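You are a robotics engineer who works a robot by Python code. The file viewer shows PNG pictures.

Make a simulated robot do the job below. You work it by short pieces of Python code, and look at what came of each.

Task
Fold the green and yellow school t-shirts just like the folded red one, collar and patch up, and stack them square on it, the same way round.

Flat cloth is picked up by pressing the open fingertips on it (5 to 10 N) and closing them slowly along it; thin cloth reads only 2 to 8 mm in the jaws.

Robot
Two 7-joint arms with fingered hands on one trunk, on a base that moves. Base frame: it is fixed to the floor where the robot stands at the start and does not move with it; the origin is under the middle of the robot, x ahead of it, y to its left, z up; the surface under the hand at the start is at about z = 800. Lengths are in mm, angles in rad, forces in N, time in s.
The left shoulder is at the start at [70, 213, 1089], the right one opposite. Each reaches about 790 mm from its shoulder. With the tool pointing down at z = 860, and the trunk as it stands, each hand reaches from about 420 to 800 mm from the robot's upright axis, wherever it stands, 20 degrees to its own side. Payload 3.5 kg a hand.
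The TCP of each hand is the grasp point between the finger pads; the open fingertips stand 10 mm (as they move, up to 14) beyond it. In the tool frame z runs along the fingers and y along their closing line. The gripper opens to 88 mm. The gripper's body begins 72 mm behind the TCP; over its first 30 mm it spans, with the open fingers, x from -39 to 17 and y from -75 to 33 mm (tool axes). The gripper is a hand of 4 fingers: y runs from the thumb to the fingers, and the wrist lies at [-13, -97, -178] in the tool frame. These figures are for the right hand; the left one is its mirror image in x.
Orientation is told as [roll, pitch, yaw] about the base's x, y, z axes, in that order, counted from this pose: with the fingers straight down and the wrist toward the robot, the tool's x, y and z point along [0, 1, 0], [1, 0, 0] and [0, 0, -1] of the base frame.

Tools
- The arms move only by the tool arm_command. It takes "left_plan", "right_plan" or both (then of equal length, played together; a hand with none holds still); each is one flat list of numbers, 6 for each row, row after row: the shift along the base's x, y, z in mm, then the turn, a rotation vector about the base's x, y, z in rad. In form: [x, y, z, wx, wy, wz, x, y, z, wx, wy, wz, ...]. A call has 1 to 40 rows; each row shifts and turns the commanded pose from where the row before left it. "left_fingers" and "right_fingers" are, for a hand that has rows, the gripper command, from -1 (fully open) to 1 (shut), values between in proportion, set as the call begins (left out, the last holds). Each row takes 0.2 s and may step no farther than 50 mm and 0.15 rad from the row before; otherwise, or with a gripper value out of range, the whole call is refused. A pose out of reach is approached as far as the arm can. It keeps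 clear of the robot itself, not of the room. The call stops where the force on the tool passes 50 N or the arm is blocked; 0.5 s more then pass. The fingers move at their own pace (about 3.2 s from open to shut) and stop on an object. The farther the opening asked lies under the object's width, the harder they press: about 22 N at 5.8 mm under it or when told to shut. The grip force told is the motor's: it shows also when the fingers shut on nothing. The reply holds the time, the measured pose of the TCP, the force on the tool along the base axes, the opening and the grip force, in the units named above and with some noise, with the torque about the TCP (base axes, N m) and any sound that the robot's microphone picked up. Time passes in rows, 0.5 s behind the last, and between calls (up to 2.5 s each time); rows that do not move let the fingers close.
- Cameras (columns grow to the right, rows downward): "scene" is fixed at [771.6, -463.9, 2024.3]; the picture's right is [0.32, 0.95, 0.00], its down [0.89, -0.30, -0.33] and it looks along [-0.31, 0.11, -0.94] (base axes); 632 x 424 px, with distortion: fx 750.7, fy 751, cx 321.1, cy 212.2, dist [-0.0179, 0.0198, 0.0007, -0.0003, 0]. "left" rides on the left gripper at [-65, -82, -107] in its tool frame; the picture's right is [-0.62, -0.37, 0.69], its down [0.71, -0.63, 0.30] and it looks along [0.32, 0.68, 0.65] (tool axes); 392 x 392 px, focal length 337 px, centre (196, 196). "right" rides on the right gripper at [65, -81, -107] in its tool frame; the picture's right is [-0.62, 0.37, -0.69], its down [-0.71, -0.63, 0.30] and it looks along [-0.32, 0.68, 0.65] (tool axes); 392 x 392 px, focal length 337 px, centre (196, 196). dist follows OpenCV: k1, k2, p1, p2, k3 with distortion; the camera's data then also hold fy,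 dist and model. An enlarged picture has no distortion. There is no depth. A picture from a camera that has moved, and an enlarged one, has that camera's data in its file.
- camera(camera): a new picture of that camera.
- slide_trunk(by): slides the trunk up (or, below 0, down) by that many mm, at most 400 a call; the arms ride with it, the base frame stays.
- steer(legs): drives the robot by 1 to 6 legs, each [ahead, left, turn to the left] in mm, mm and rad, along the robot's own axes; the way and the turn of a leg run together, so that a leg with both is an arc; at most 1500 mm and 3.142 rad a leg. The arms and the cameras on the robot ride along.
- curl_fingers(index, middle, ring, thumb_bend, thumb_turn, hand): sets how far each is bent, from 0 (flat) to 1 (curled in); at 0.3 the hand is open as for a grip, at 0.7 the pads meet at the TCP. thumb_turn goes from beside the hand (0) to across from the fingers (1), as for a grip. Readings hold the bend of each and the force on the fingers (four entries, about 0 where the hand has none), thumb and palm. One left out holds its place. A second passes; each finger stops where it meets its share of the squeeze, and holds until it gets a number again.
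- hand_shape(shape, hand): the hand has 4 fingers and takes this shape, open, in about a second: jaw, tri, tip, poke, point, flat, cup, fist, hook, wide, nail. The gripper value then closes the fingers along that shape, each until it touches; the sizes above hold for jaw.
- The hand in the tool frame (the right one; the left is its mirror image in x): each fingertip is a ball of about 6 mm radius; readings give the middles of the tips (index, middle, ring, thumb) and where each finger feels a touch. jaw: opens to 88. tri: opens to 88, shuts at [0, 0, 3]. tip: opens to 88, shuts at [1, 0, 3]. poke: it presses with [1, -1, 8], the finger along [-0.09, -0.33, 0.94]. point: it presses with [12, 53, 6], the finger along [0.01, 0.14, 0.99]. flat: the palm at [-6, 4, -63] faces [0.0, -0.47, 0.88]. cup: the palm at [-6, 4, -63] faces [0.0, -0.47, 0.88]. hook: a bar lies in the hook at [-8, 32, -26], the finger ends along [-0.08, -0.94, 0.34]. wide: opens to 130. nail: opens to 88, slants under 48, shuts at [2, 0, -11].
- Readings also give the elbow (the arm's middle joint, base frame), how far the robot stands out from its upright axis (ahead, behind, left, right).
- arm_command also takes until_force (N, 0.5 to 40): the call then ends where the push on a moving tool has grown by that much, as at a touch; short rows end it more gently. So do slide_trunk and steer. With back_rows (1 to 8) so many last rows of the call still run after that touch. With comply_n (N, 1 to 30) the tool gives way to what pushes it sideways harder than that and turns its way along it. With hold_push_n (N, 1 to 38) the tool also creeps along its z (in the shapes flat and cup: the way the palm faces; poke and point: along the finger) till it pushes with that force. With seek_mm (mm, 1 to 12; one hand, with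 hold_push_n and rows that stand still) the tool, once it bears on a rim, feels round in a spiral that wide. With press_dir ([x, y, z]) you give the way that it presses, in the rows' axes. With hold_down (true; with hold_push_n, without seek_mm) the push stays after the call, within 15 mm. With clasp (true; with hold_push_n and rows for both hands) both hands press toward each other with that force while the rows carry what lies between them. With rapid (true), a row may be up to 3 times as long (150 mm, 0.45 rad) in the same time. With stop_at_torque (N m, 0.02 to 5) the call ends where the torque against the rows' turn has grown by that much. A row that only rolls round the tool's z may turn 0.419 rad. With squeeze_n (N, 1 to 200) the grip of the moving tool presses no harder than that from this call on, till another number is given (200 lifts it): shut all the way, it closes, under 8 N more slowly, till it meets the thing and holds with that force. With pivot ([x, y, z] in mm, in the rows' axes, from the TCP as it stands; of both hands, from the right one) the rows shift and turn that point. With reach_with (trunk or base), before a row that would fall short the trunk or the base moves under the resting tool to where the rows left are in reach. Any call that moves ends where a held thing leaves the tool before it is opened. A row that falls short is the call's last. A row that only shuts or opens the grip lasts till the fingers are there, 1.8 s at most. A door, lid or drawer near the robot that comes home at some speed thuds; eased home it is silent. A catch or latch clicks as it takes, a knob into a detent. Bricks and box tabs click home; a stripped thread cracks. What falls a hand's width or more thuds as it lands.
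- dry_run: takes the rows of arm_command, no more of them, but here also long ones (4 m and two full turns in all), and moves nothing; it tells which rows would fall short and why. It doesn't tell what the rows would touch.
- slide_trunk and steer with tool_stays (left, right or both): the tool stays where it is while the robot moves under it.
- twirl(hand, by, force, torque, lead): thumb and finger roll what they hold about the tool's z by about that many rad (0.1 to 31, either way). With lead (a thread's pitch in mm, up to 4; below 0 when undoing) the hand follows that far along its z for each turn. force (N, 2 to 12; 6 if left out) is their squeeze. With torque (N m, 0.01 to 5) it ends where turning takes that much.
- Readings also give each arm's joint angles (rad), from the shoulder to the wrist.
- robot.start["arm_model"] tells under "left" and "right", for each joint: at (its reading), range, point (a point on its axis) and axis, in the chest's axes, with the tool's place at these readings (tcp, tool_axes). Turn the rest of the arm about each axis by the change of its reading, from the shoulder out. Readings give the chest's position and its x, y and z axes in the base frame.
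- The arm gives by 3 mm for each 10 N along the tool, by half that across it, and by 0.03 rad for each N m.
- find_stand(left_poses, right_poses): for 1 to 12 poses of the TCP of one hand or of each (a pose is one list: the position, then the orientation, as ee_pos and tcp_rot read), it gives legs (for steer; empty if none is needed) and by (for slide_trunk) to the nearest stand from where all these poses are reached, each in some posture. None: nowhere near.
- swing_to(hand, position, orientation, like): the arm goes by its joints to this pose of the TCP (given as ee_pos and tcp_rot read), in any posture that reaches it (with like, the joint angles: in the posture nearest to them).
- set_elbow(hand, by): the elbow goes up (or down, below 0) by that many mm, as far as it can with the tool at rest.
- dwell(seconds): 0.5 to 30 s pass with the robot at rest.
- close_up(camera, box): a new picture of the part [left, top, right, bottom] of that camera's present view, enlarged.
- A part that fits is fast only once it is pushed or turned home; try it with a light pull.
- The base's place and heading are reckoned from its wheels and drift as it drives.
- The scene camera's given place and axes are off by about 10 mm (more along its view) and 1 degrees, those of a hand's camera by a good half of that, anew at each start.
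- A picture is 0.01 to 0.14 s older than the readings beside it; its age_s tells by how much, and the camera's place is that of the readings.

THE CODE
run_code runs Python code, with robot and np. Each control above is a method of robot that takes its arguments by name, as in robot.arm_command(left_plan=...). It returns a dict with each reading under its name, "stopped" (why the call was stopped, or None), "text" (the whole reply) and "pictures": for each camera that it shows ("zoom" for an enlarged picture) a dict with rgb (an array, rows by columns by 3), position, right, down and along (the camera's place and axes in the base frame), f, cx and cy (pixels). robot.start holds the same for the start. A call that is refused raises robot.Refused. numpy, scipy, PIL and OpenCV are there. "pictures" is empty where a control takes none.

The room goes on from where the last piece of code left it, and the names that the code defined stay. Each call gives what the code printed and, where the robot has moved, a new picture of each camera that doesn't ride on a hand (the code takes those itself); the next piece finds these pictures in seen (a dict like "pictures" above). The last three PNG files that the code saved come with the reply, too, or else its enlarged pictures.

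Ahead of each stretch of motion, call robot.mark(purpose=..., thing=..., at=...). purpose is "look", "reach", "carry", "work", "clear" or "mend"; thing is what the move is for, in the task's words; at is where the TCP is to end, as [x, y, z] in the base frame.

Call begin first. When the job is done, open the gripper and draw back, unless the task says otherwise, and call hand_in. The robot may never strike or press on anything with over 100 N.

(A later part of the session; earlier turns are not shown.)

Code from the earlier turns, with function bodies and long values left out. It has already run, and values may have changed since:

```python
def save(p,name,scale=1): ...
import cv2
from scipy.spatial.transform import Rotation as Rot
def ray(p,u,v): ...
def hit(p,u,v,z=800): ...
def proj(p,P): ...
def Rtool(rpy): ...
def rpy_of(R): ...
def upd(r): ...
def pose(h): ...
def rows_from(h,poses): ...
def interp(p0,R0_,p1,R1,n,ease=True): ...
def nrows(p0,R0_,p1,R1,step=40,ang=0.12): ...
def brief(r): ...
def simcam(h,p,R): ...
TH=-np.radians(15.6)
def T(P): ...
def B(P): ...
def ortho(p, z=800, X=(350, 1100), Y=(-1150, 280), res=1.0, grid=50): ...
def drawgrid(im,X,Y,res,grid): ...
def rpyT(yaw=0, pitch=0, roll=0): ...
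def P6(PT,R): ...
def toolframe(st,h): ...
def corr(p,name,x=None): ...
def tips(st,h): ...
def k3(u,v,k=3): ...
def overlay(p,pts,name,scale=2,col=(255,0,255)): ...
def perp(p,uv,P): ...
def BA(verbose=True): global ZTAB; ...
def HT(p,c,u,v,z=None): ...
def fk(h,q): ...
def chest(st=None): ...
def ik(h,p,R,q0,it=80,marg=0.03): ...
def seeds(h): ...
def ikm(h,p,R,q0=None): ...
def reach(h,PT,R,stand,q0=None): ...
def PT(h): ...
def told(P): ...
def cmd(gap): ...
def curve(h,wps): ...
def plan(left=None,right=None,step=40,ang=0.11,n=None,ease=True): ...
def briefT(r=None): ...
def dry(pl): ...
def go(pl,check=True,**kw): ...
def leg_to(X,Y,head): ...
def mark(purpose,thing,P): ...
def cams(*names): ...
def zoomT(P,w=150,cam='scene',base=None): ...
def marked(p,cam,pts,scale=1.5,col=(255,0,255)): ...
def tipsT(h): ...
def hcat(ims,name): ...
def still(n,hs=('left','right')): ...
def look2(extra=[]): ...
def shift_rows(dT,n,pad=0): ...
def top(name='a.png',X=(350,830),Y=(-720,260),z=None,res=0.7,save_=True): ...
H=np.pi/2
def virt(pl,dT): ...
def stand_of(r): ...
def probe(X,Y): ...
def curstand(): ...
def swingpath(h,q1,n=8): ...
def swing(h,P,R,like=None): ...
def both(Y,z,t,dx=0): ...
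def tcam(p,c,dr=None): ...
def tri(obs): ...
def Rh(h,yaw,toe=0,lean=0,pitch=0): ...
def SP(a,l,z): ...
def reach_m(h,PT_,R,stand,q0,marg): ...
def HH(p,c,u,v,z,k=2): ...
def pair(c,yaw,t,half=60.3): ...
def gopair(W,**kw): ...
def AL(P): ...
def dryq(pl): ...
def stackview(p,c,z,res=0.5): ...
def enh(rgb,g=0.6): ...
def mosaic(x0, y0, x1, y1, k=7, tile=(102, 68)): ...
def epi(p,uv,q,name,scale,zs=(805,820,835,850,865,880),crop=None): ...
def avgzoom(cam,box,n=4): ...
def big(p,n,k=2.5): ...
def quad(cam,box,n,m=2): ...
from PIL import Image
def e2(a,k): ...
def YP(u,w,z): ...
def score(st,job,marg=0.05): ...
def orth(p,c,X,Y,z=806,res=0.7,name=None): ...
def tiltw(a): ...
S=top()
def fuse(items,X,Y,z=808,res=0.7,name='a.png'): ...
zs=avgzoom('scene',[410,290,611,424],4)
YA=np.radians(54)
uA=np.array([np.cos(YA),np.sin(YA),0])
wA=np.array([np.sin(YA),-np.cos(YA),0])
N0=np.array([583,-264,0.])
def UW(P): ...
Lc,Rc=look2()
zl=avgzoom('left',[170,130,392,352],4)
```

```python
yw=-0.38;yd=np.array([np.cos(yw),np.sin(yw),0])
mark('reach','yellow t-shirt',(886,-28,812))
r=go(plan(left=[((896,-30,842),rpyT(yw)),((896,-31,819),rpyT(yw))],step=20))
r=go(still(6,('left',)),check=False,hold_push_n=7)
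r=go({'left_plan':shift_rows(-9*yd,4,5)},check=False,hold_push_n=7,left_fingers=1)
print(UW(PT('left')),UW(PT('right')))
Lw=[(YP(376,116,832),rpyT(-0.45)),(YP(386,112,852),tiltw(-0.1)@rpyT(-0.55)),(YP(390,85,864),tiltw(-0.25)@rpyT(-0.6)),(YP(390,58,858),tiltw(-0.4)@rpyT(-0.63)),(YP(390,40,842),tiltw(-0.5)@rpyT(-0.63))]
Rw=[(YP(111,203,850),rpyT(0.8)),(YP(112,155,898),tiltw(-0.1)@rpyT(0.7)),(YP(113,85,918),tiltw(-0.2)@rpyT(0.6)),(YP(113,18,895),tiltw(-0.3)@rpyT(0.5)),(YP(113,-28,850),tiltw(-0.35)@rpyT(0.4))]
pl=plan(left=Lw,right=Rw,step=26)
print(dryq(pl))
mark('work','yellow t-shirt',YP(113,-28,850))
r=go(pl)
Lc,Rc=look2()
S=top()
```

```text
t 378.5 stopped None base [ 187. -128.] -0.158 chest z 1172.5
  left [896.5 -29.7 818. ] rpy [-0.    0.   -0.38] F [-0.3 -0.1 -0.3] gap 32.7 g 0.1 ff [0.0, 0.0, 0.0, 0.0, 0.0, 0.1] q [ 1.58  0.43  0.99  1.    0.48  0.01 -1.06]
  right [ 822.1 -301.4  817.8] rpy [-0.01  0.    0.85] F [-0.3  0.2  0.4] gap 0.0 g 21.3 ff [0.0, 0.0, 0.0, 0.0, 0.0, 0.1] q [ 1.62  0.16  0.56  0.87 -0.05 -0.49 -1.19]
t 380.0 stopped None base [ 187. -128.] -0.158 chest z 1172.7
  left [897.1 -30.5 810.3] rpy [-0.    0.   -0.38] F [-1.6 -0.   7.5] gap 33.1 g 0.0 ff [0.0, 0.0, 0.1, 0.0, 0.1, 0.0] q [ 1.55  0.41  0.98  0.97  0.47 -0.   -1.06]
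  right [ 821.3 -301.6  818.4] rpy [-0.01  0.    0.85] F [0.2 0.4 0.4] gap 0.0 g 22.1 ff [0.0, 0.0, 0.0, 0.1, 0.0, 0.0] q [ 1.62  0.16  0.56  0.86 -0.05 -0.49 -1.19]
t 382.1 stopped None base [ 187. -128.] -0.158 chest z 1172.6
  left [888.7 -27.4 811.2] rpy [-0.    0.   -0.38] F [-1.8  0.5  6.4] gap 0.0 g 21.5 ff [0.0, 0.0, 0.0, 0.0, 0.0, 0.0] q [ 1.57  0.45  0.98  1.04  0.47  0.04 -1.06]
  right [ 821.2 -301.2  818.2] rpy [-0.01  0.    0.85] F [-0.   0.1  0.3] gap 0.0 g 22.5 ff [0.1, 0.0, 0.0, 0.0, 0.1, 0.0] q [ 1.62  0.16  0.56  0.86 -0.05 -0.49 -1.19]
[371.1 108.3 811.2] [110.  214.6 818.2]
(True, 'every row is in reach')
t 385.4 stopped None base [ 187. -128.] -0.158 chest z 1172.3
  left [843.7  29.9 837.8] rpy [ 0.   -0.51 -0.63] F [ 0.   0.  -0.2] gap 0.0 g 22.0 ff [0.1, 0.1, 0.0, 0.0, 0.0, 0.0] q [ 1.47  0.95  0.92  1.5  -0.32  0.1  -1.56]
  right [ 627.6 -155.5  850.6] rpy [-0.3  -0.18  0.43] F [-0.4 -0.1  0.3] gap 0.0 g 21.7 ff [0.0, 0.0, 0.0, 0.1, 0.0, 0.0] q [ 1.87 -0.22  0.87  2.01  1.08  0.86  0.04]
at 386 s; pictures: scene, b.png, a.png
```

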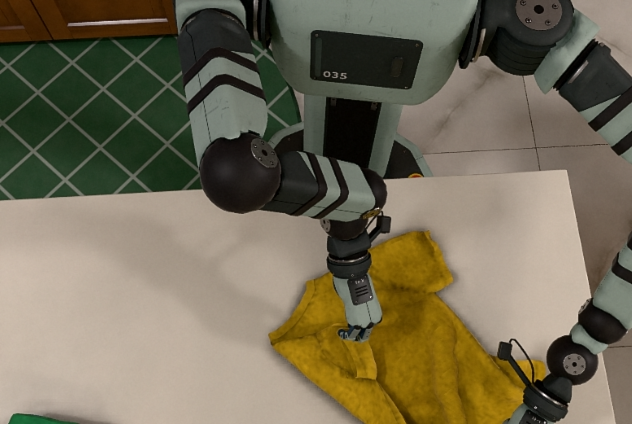

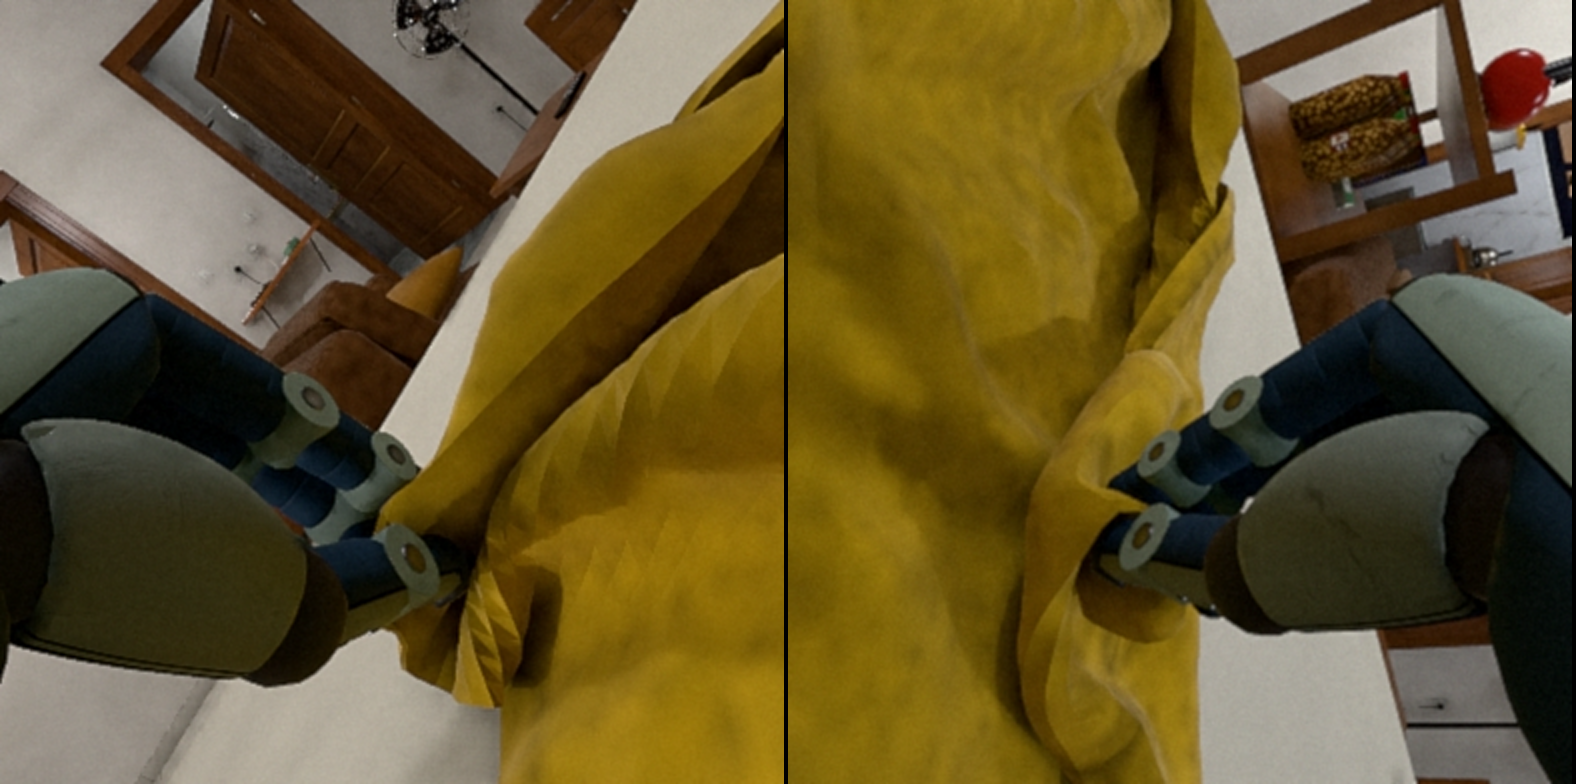

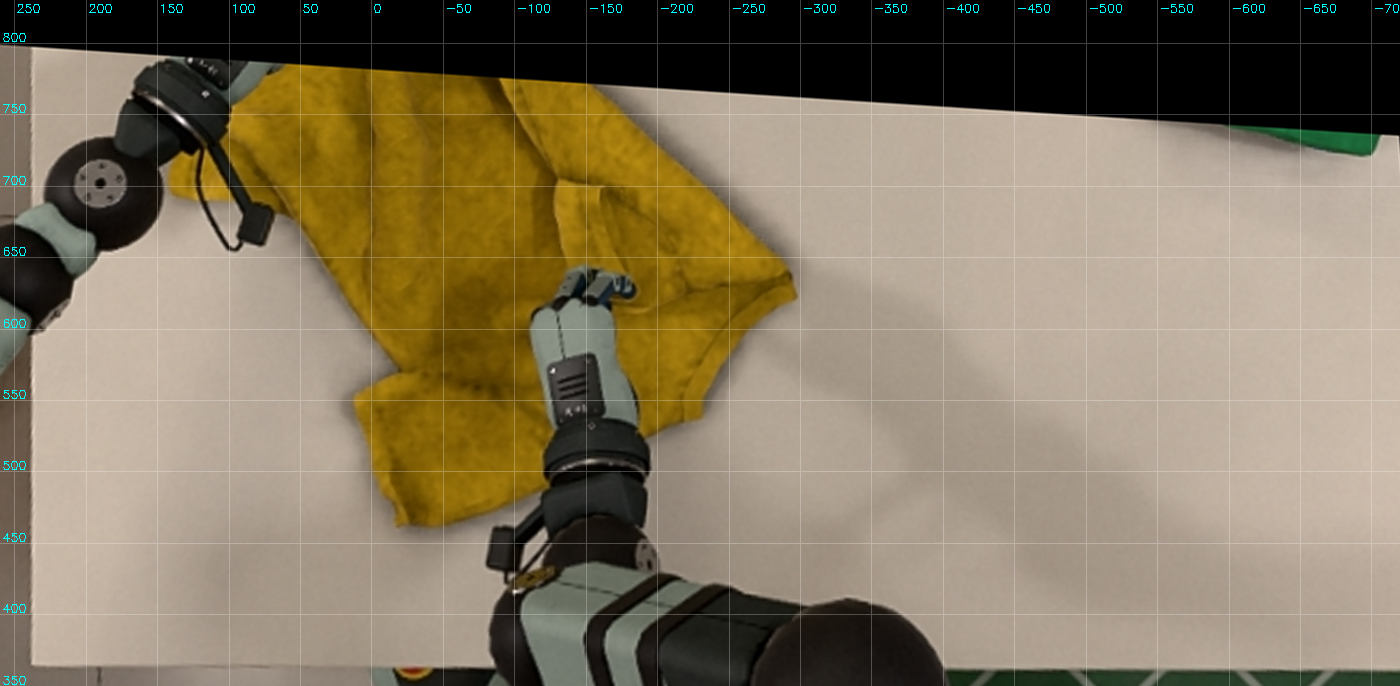

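```python
def shirtview(p,c,z=812,res=0.5,U=(-40,460),W=(-280,160),lines=(-81,0,81)):
    cam=tcam(p,c)
    us=np.arange(U[1],U[0],-res);ws=np.arange(W[0],W[1],res)
    uu,ww=np.meshgrid(us,ws,indexing='ij')
    P=N0+uu[...,None]*uA+ww[...,None]*wA;P[...,2]=z
    Pb=P.reshape(-1,3)@Rot.from_euler('z',TH).as_matrix().T
    d=Pb-cam['position'];x=d@cam['right'];y=d@cam['down'];zz=d@cam['along'];zz=np.where(zz>1,zz,np.nan)
    xn,yn=x/zz,y/zz
    if 'dist' in cam and cam['dist'] is not None:
        k1,k2,p1,p2,k3_=cam['dist'];r2=xn*xn+yn*yn;f=1+k1*r2+k2*r2*r2
        xn,yn=xn*f+2*p1*xn*yn+p2*(r2+2*xn*xn),yn*f+p1*(r2+2*yn*yn)+2*p2*xn*yn
    mu=np.nan_to_num(xn*cam['f']+cam['cx'],nan=-9).reshape(uu.shape).astype(np.float32);mv=np.nan_to_num(yn*cam.get('fy',cam['f'])+cam['cy'],nan=-9).reshape(uu.shape).astype(np.float32)
    im=cv2.remap(np.ascontiguousarray(cam['rgb']),mu,mv,cv2.INTER_CUBIC).copy()
    for w in lines:
        c0=int((w-W[0])/res);im[::4,c0]=(0,255,255)
    for u in range(0,451,50):
        if U[0]<u<U[1]:
            r0=int((U[1]-u)/res);im[r0,::6]=(255,255,255);cv2.putText(im,str(u),(2,r0-3),0,0.45,(0,255,255),1)
    for w in range(-250,151,50):
        if W[0]<w<W[1]: cv2.putText(im,str(w),(int((w-W[0])/res)-10,12),0,0.45,(0,255,255),1);im[14:22,int((w-W[0])/res)]=(0,255,255)
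    return im
print(np.allclose(B(np.array([1.,0,0])),Rot.from_euler('z',TH).as_matrix()@[1,0,0]))
M=mosaic(250,220,570,424,k=4,tile=(160,107))
hcat([shirtview(M,'scene',815),shirtview(Rc,'right',815,W=(-100,160))],'a.png')
```

```text
True
at 386 s; pictures: a.png
```

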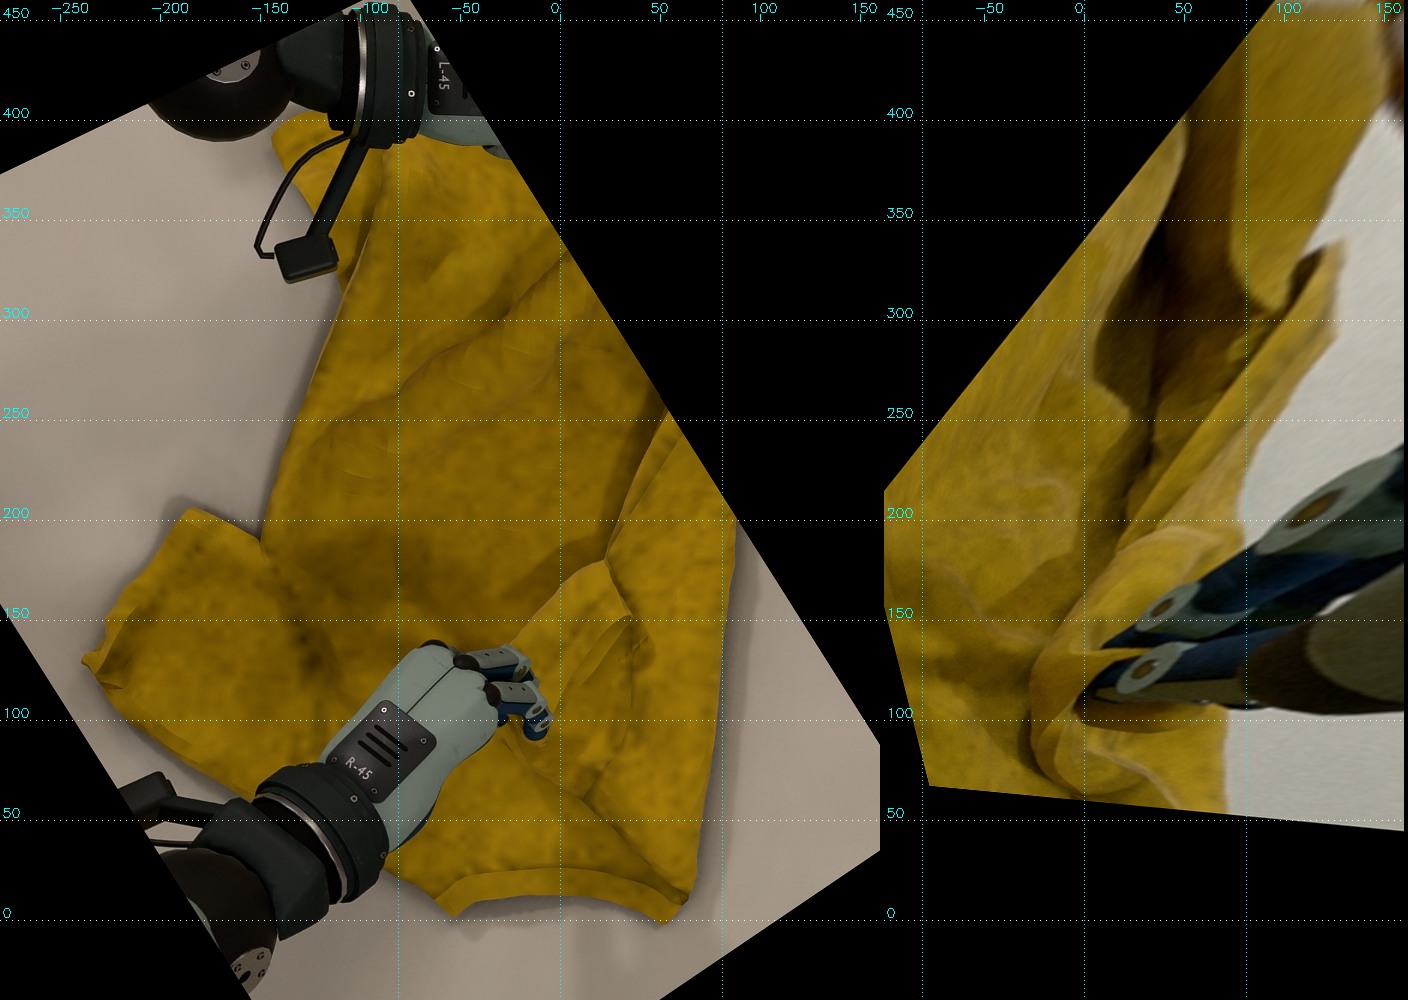

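```python
Lw=[(YP(404,37,840),tiltw(-0.55)@rpyT(-0.63))]
for yw,t in ((2.0,-0.3),(1.8,-0.3),(1.6,-0.2),(1.4,-0.2)):
    Rw=[(YP(108,-40,846),tiltw(t)@rpyT(yw))]
    pl=plan(left=Lw,right=Rw,step=20,ang=0.13);ok=dryq(pl);print(yw,ok)
    if ok[0]: break
mark('work','yellow t-shirt',YP(108,-40,846))
r=go(pl)
Lc,Rc=look2()
M=mosaic(250,220,570,424,k=4,tile=(160,107))
hcat([shirtview(M,'scene',815),shirtview(Rc,'right',815,W=(-100,160))],'a.png')
```

```text
2.0 (True, 'every row is in reach')
t 389.5 stopped None base [ 187. -128.] -0.158 chest z 1173.2
  left [850.7  40.8 840.3] rpy [ 0.   -0.55 -0.63] F [-0.2 -0.3 -0.4] gap 0.0 g 21.4 ff [0.0, 0.0, 0.0, 0.0, 0.0, 0.0] q [ 1.45  0.96  0.92  1.46 -0.39  0.06 -1.56]
  right [ 614.3 -153.   845.7] rpy [-0.15  0.25  1.98] F [0.2 0.2 0.4] gap 0.0 g 22.1 ff [0.0, 0.0, 0.1, 0.1, 0.0, 0.0] q [ 2.08 -0.14  0.49  1.73 -0.06 -0.32 -1.83]
at 390 s; pictures: scene, b.png, a.png
```

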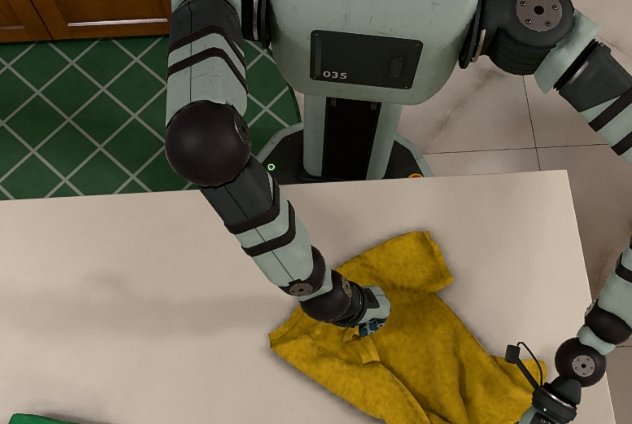

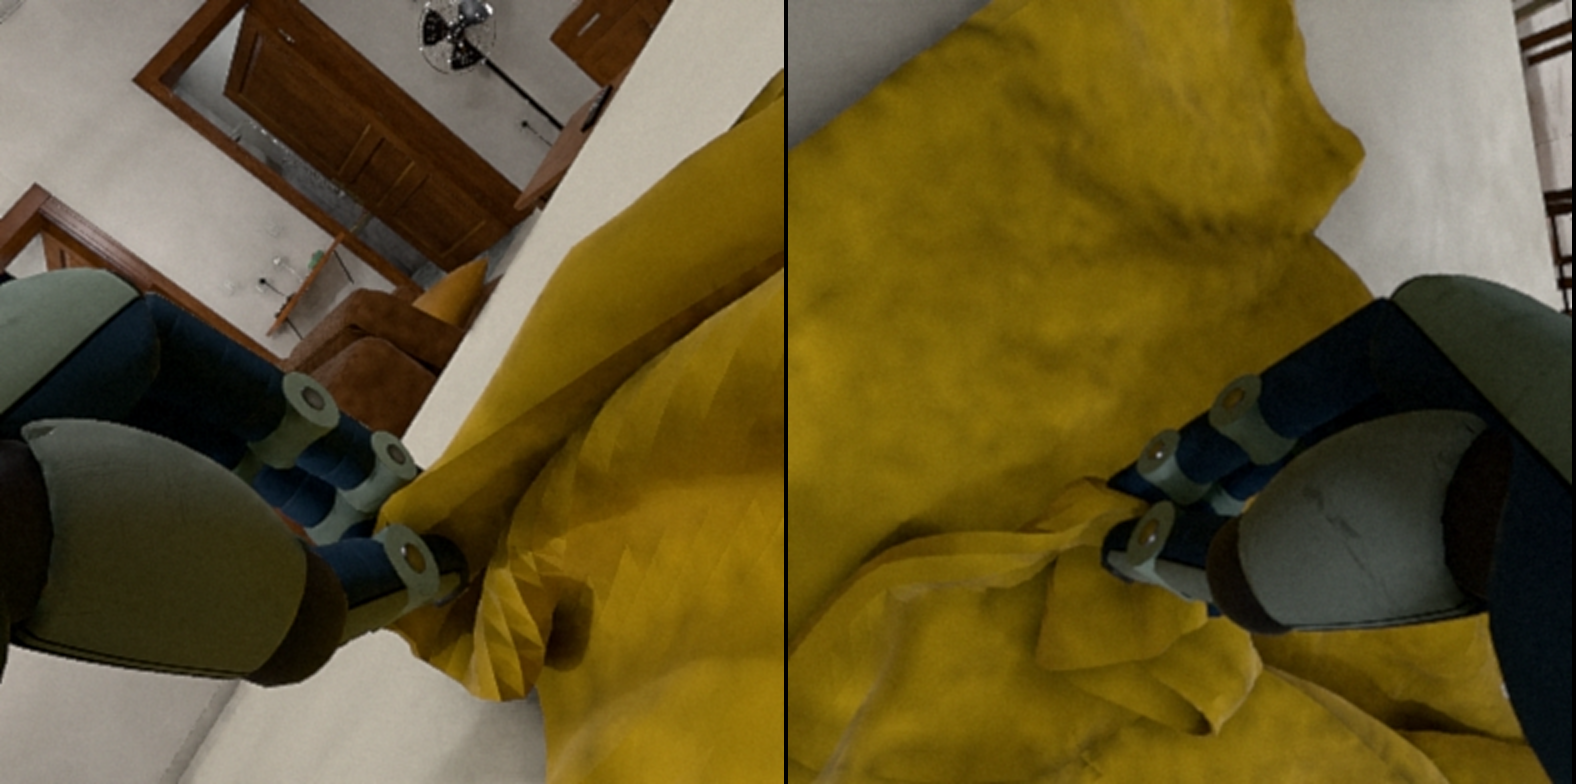

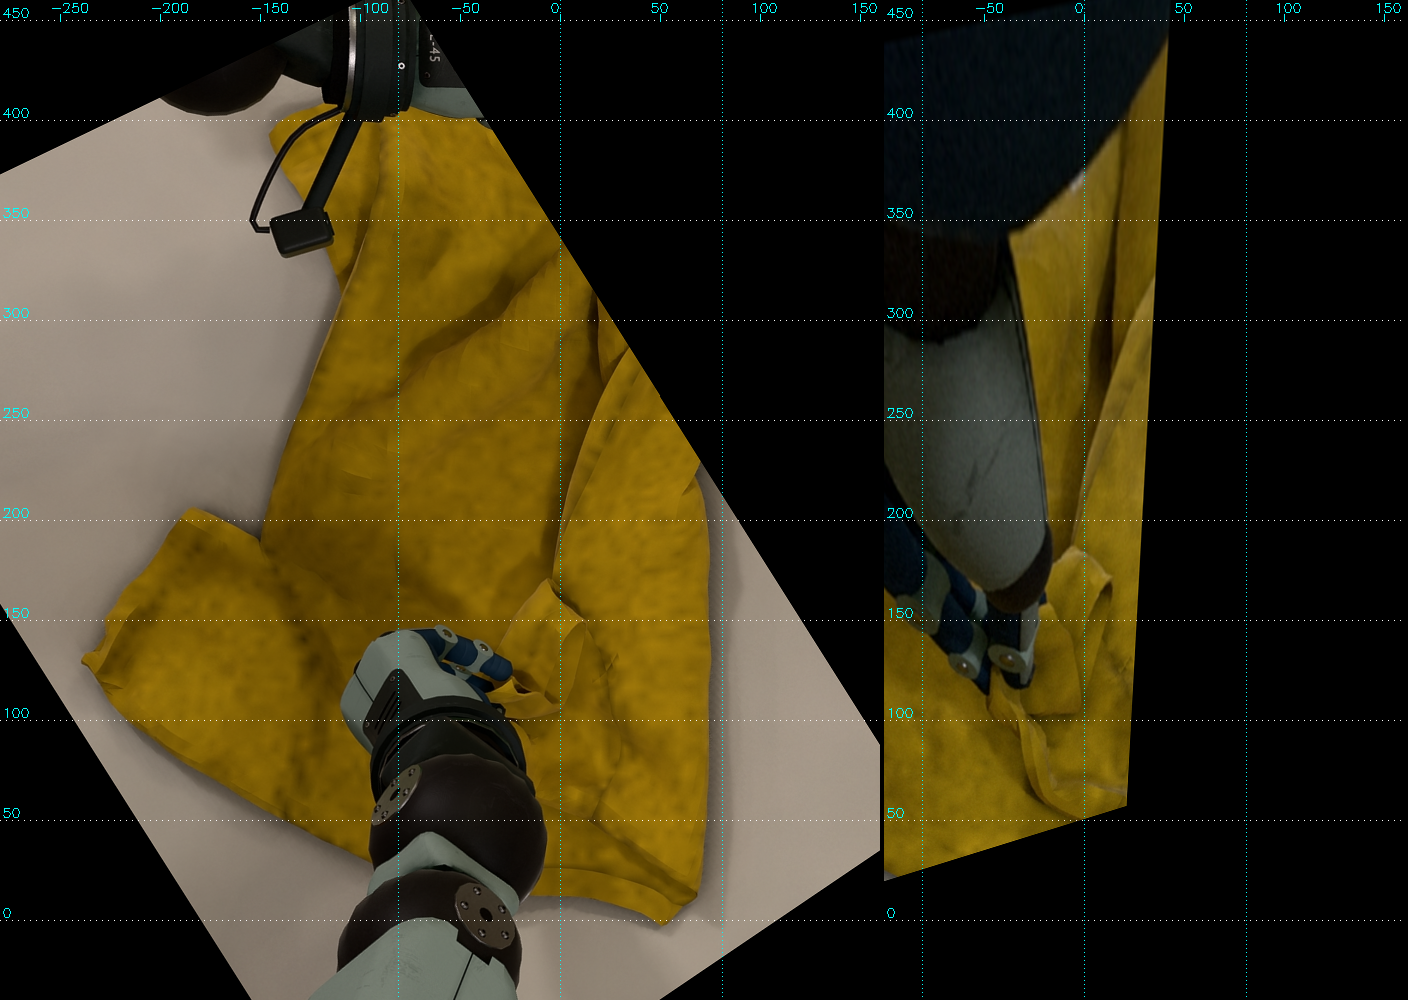

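```python
pl=plan(left=[(YP(404,36,830),tiltw(-0.6)@rpyT(-0.63))],right=[(YP(109,-46,833),tiltw(-0.45)@rpyT(2.45))],step=12,ang=0.13);print(dryq(pl))
mark('work','yellow t-shirt',YP(109,-46,833))
r=go(pl)
mark('clear','yellow t-shirt',YP(130,-60,920))
r=go({'left_plan':shift_rows(-13*wA+[0,0,3],4,1),'right_plan':shift_rows(-12*wA+[0,0,3],4,1)},check=False,left_fingers=cmd(32),right_fingers=cmd(32))
pl=plan(left=[(YP(410,12,865),tiltw(-0.45)@rpyT(-0.63)),(YP(415,0,915),rpyT(-0.9))],right=[(YP(108,-66,865),tiltw(-0.3)@rpyT(2.3)),(YP(110,-60,925),rpyT(1.4))],step=30,ang=0.14)
r=go(pl)
Lc,Rc=look2()
M=mosaic(250,220,570,424,k=4,tile=(160,107))
hcat([shirtview(M,'scene',815),shirtview(Lc,'left',815,W=(-100,160))],'a.png')
```

```text
(True, 'every row is in reach')
t 391.0 stopped None base [ 187. -128.] -0.158 chest z 1172.2
  left [849.8  42.2 830. ] rpy [-0.   -0.6  -0.63] F [-0.4 -0.1 -0.3] gap 0.0 g 21.9 ff [0.0, 0.1, 0.0, 0.0, 0.0, 0.0] q [ 1.37  0.94  0.92  1.4  -0.5   0.03 -1.57]
  right [ 609.6 -149.2  832.2] rpy [-0.03  0.45  2.44] F [-0.3 -0.2  0.5] gap 0.0 g 22.0 ff [0.1, 0.1, 0.0, 0.0, 0.0, 0.0] q [ 2.05 -0.3   0.58  1.61  0.21 -0.5  -2.17]
t 392.4 stopped None base [ 187. -128.] -0.158 chest z 1172.9
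  left [839.1  49.5 832.8] rpy [-0.   -0.6  -0.63] F [-0.4  0.2 -0.6] gap 32.9 g 0.0 ff [0.0, 0.1, 0.0, 0.1, 0.1, 0.1] q [ 1.38  0.98  0.91  1.45 -0.51  0.03 -1.6 ]
  right [ 598.9 -142.   835.4] rpy [-0.03  0.45  2.44] F [-0.1 -0.2  0.1] gap 30.8 g 0.1 ff [0.0, 0.0, 0.0, 0.0, 0.0, 0.0] q [ 2.02 -0.25  0.69  1.63  0.37 -0.46 -2.22]
t 395.0 stopped None base [ 187. -128.] -0.158 chest z 1171.8
  left [826.9  71.1 915.5] rpy [ 0.   0.  -0.9] F [-0.3 -0.2 -0.6] gap 32.9 g 0.0 ff [0.1, 0.0, 0.0, 0.0, 0.0, 0.0] q [ 1.98  0.84  0.78  1.41  0.45 -0.38 -1.54]
  right [ 599.5 -139.2  925.2] rpy [0.01 0.   1.4 ] F [-0.1 -0.   0.4] gap 30.8 g 0.2 ff [0.1, 0.1, 0.0, 0.0, 0.0, 0.0] q [ 2.    0.32  0.96  1.94  0.33 -0.16 -1.44]
at 395 s; pictures: scene, b.png, a.png
```

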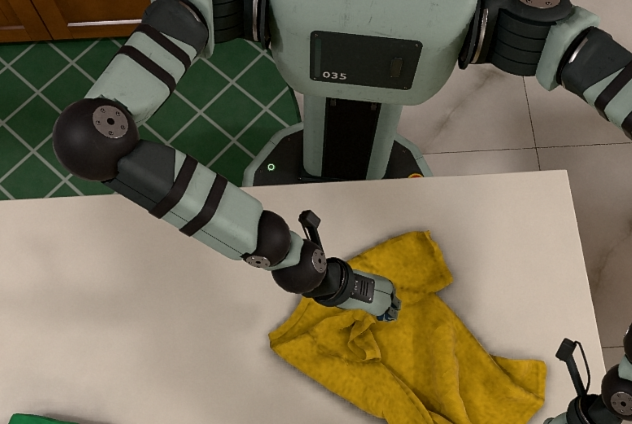

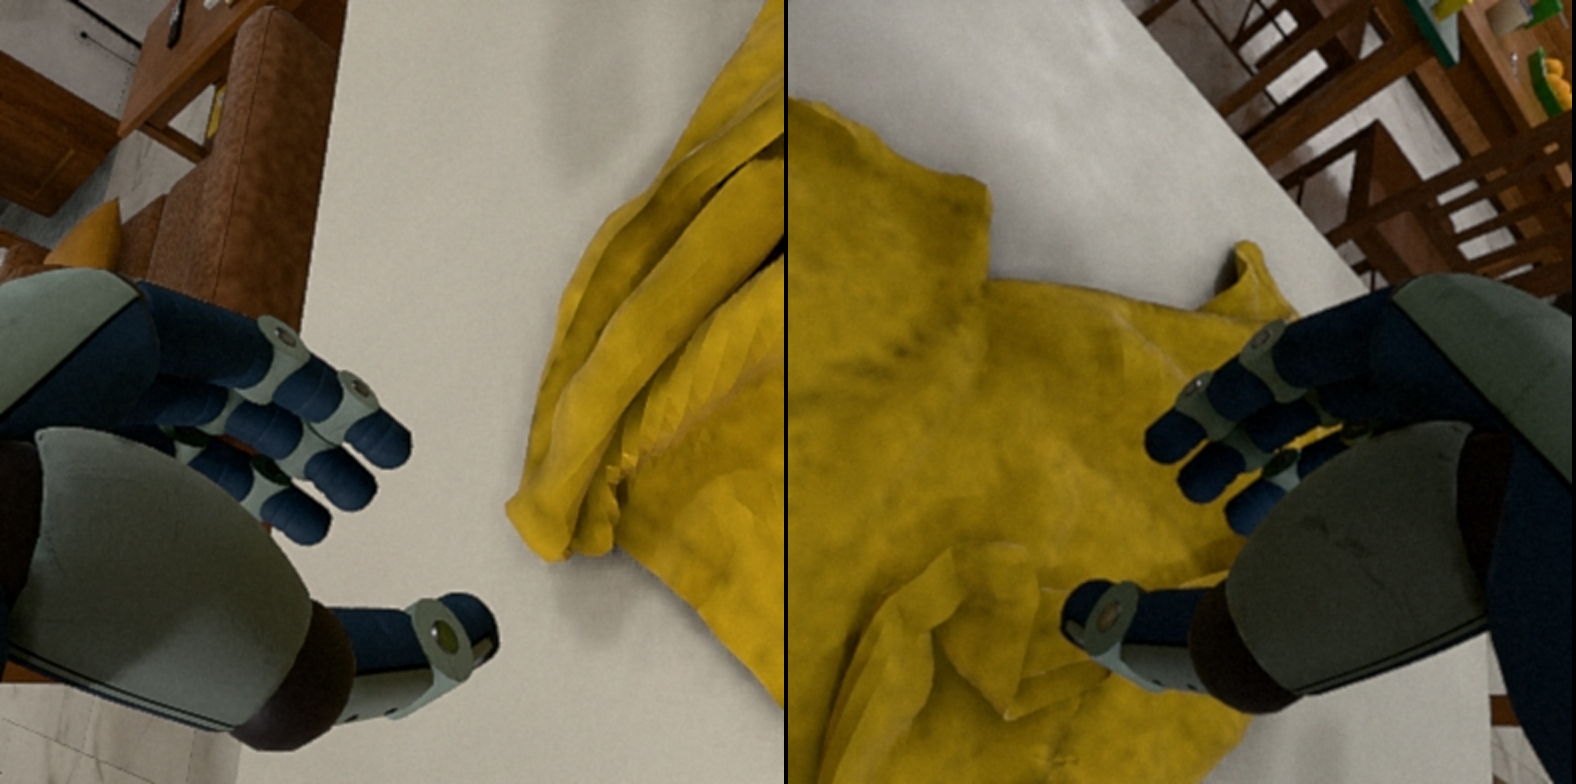

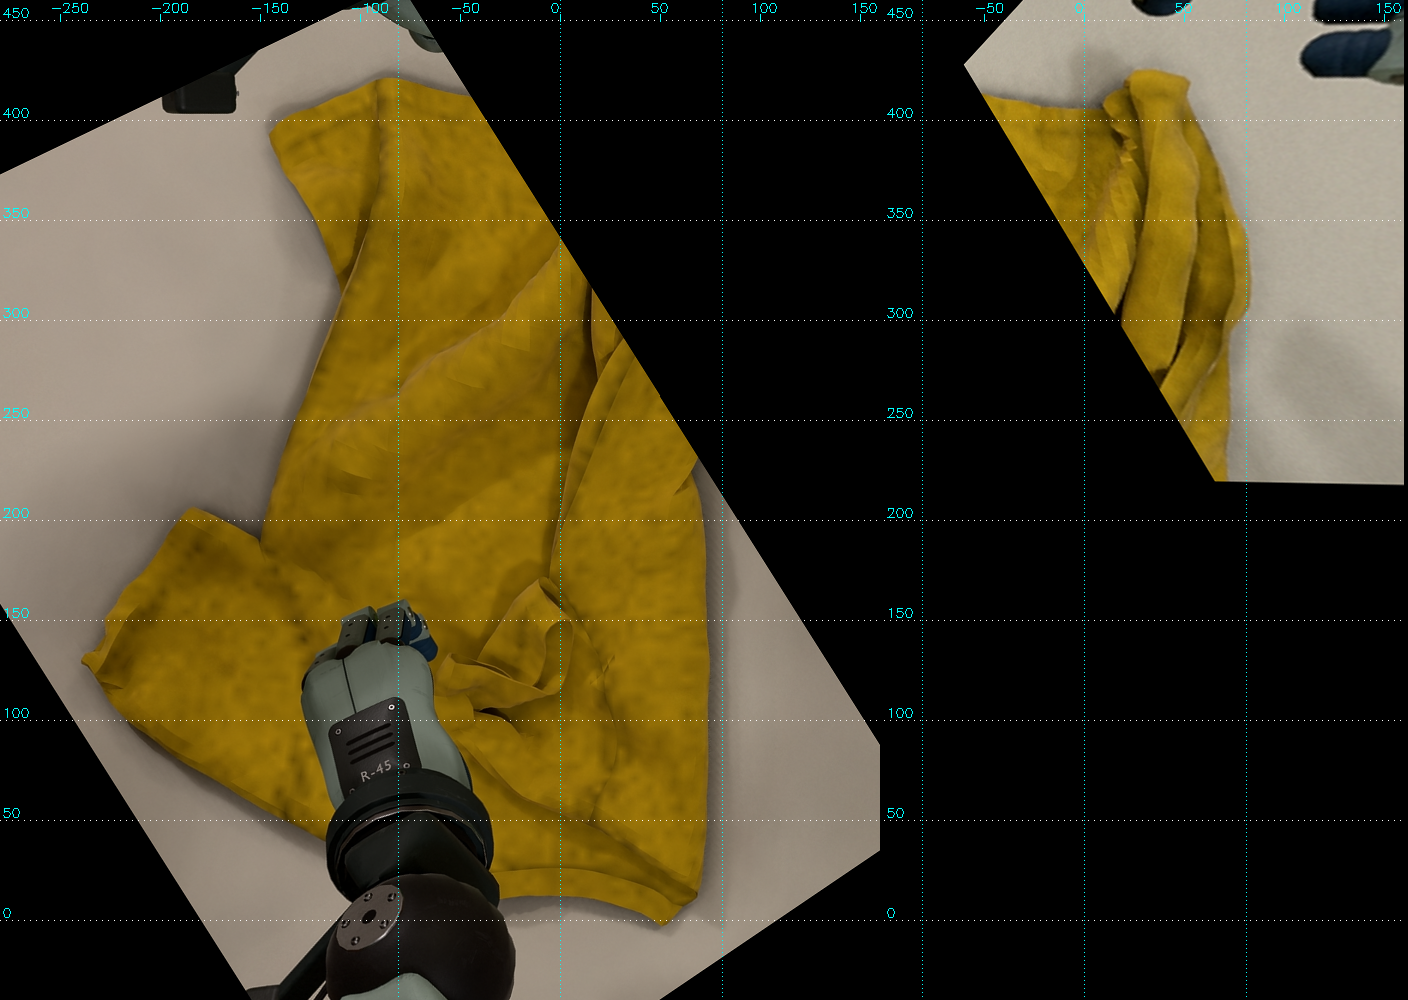

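```python
zl=avgzoom('left',[210,130,392,312],4);Image.fromarray(e2(zl['rgb'],3)).save('c.png')
zr=avgzoom('right',[10,230,172,392],4);Image.fromarray(e2(zr['rgb'],2)).save('b.png')
zs=avgzoom('scene',[300,300,411,374],4);Image.fromarray(e2(zs['rgb'],2)).save('a.png')
```

```text
at 395 s; pictures: c.png, b.png, a.png
```

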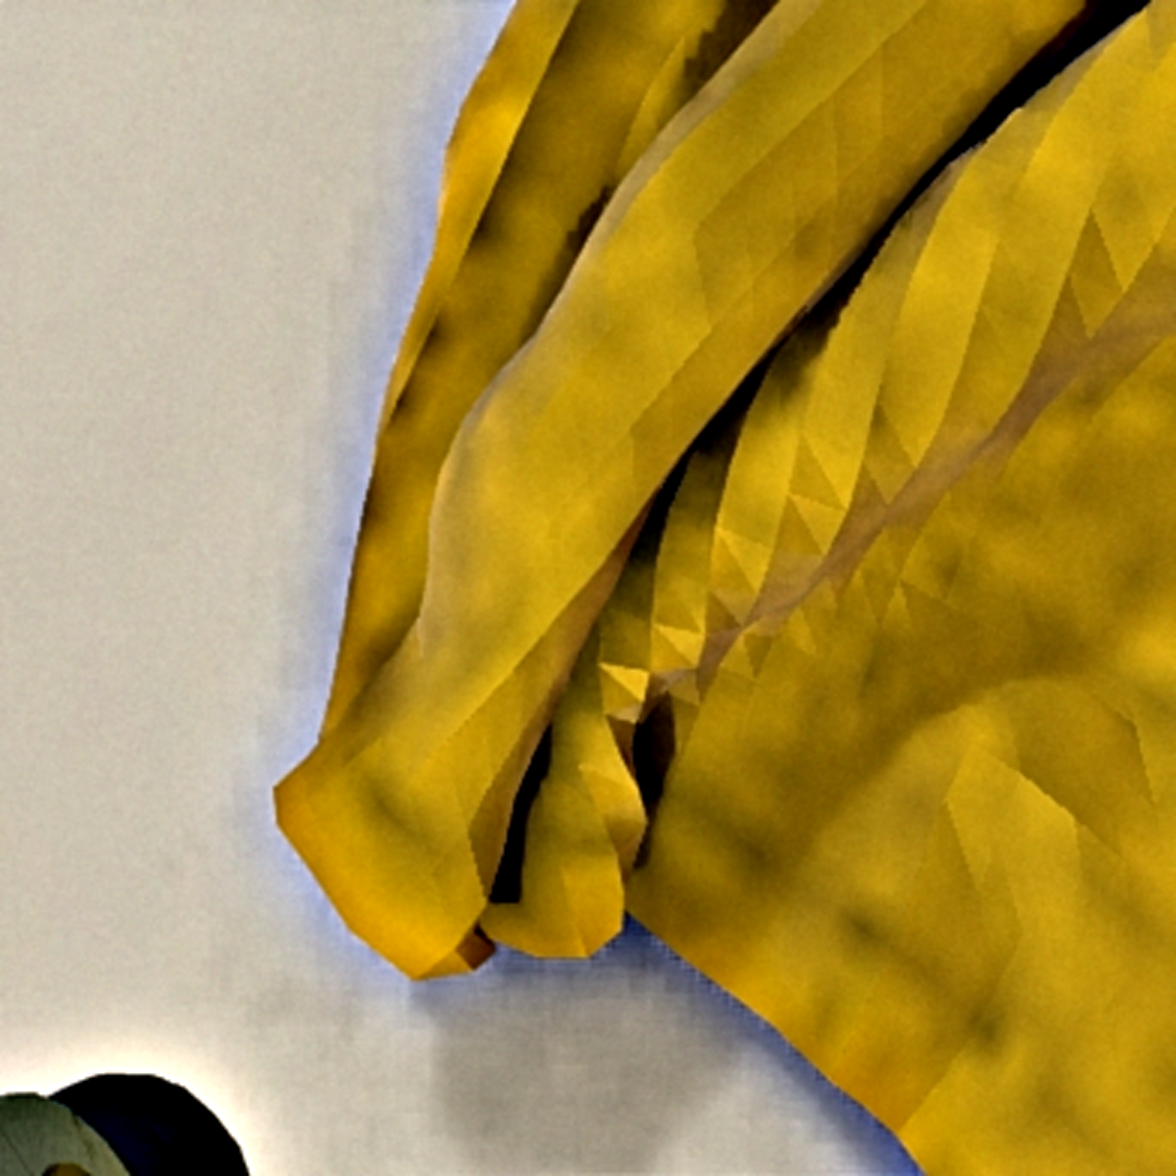

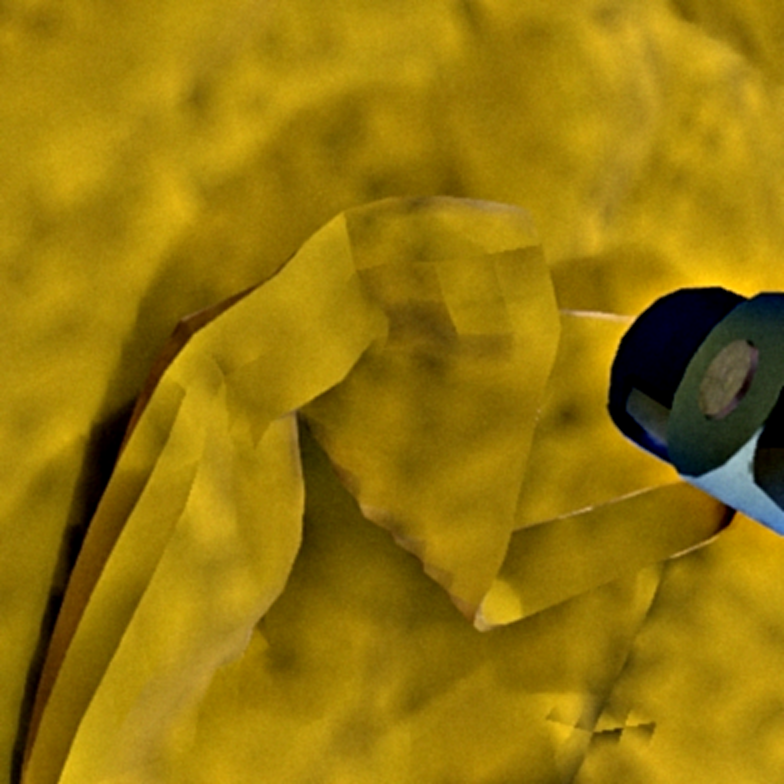

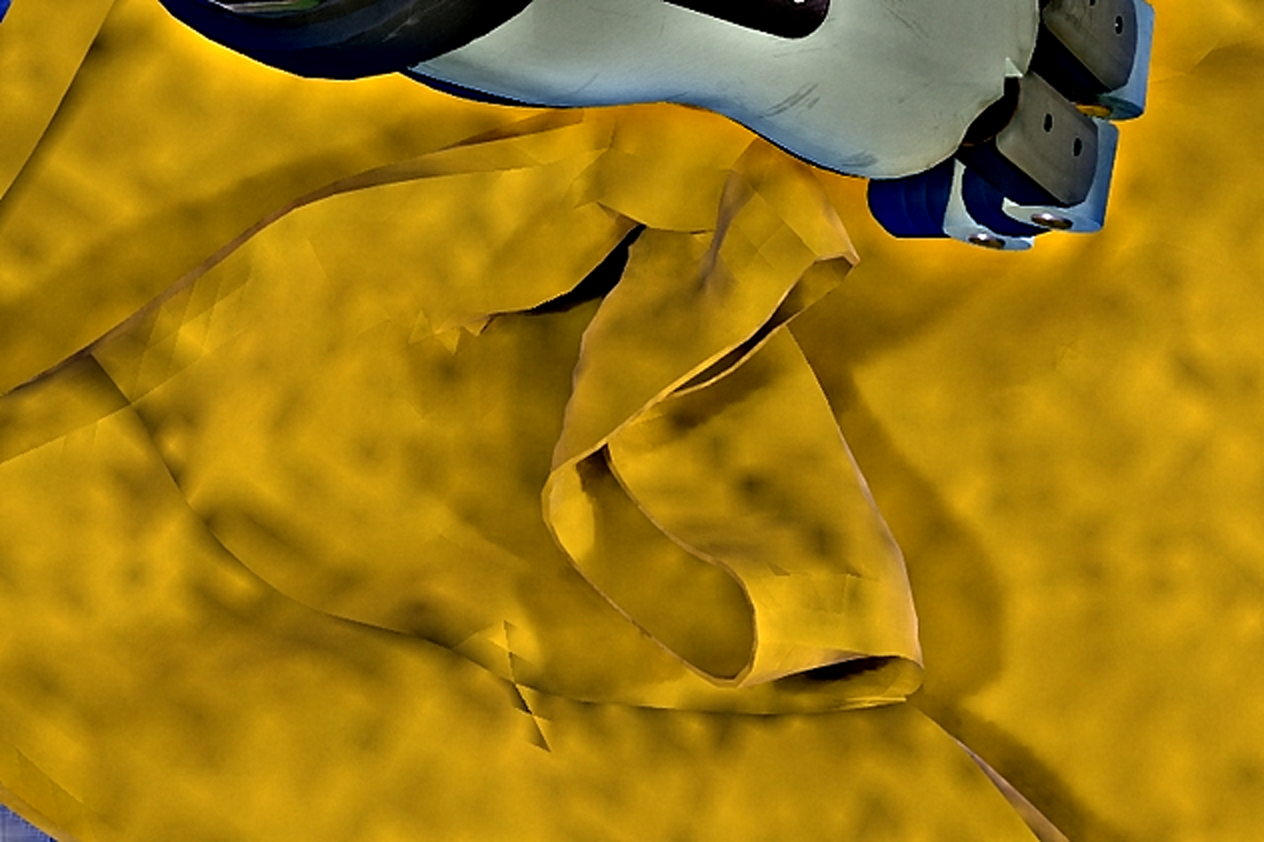

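```python
cs,cr=tcam(zs,'scene'),tcam(zr,'right')
for nm,a,b in [('kink',(546,495),(480,628)),('in',(608,445),(512,532)),('tip',(855,262),(535,215)),('notch',(640,228),(298,410)),('mark',(520,685),(603,730))]:
    p,e=tri([(cs,k3(*a,2)),(cr,k3(*b,2))]);print(nm,p,e,UW(p))
for uv in [(480,628),(512,532),(730,520),(560,315),(535,215),(400,540),(298,410)]:
    print(uv,[UW(HH(zr,'right',*uv,z)) for z in (820,835)])
```

```text
kink [ 645.9 -167.6  809.6] [2.0, 1.8] [115.   -5.8 809.6]
in [ 640.6 -157.9  818.3] [3.1, 2.8] [119.7 -15.8 818.3]
tip [ 618.9 -122.4  830.9] [3.0, 2.9] [135.7 -54.2 830.9]
notch [ 608.2 -151.9  807.7] [1.2, 1.2] [105.5 -45.5 807.7]
mark [ 672.  -172.9  808. ] [2.4, 2.1] [126.   18.5 808. ]
(480, 628) [array([111.4, -10.7, 820. ]), array([104.3, -15.7, 835. ])]
(512, 532) [array([121. , -18.6, 820. ]), array([113.1, -23.1, 835. ])]
(730, 520) [array([1.539e+02, 3.000e-01, 8.200e+02]), array([143.8,  -5.5, 835. ])]
(560, 315) [array([141.3, -40.6, 820. ]), array([132.1, -43.6, 835. ])]
(535, 215) [array([144.2, -55.3, 820. ]), array([134.8, -57.3, 835. ])]
(400, 540) [array([106.3, -26.7, 820. ]), array([ 99.5, -30.7, 835. ])]
(298, 410) [array([101. , -48.4, 820. ]), array([ 94.6, -50.8, 835. ])]
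at 395 s; pictures: none, as the robot has not moved
```

```python
mark('mend','yellow t-shirt',YP(127,-43,827))
r=go(plan(right=[(YP(126,-44,868),rpyT(0.7)),(YP(127,-43,827),rpyT(0.6))],step=25,ang=0.14),right_fingers=cmd(28))
r=go(still(7,('right',)),check=False,right_fingers=1)
mark('mend','yellow t-shirt',YP(122,-76,832))
pl=plan(right=[(YP(126,-50,848),rpyT(0.9)),(YP(124,-68,848),tiltw(-0.2)@rpyT(1.5)),(YP(122,-76,834),tiltw(-0.45)@rpyT(1.95))],step=14,ang=0.14)
r=go(pl)
Lc,Rc=look2()
M=mosaic(250,220,570,424,k=4,tile=(160,107))
hcat([shirtview(M,'scene',815),shirtview(Rc,'right',815,W=(-160,160))],'a.png')
```

```text
t 397.5 stopped None base [ 187. -128.] -0.158 chest z 1171.3
  left [827.7  72.2 915.6] rpy [ 0.   0.  -0.9] F [ 0.   0.2 -0.1] gap 32.9 g 0.1 ff [0.0, 0.1, 0.0, 0.1, 0.0, 0.1] q [ 1.98  0.84  0.78  1.4   0.45 -0.38 -1.54]
  right [ 624.1 -136.9  827.5] rpy [-0.   0.   0.6] F [-0.2  0.1  0.5] gap 28.1 g 0.1 ff [0.0, 0.0, 0.1, 0.0, 0.0, 0.0] q [ 1.76  0.15  0.92  1.92  0.49  0.54 -0.75]
t 401.4 stopped None base [ 187. -128.] -0.158 chest z 1171.3
  left [827.6  72.1 915.6] rpy [ 0.   0.  -0.9] F [ 0.2 -0.  -0.2] gap 32.9 g 0.1 ff [0.0, 0.1, 0.0, 0.1, 0.0, 0.0] q [ 1.98  0.84  0.78  1.4   0.45 -0.38 -1.54]
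  right [ 622.9 -136.3  827.4] rpy [-0.   0.   0.6] F [-0.4 -0.   0.3] gap 0.0 g 22.1 ff [0.0, 0.1, 0.1, 0.1, 0.0, 0.1] q [ 1.76  0.14  0.92  1.93  0.5   0.55 -0.75]
t 404.4 stopped None base [ 187. -128.] -0.158 chest z 1171.8
  left [827.5  72.3 915.7] rpy [ 0.   0.  -0.9] F [ 0.4  0.2 -0.4] gap 32.9 g 0.0 ff [0.0, 0.1, 0.0, 0.0, 0.0, 0.0] q [ 1.98  0.84  0.78  1.4   0.45 -0.38 -1.54]
  right [ 593.2 -120.6  833.9] rpy [-0.25  0.37  1.9 ] F [-0.4 -0.2  0.5] gap 0.0 g 22.2 ff [0.1, 0.0, 0.0, 0.1, 0.1, 0.1] q [ 1.99 -0.13  0.77  1.82  0.33 -0.04 -1.83]
at 404 s; pictures: scene, b.png, a.png
```

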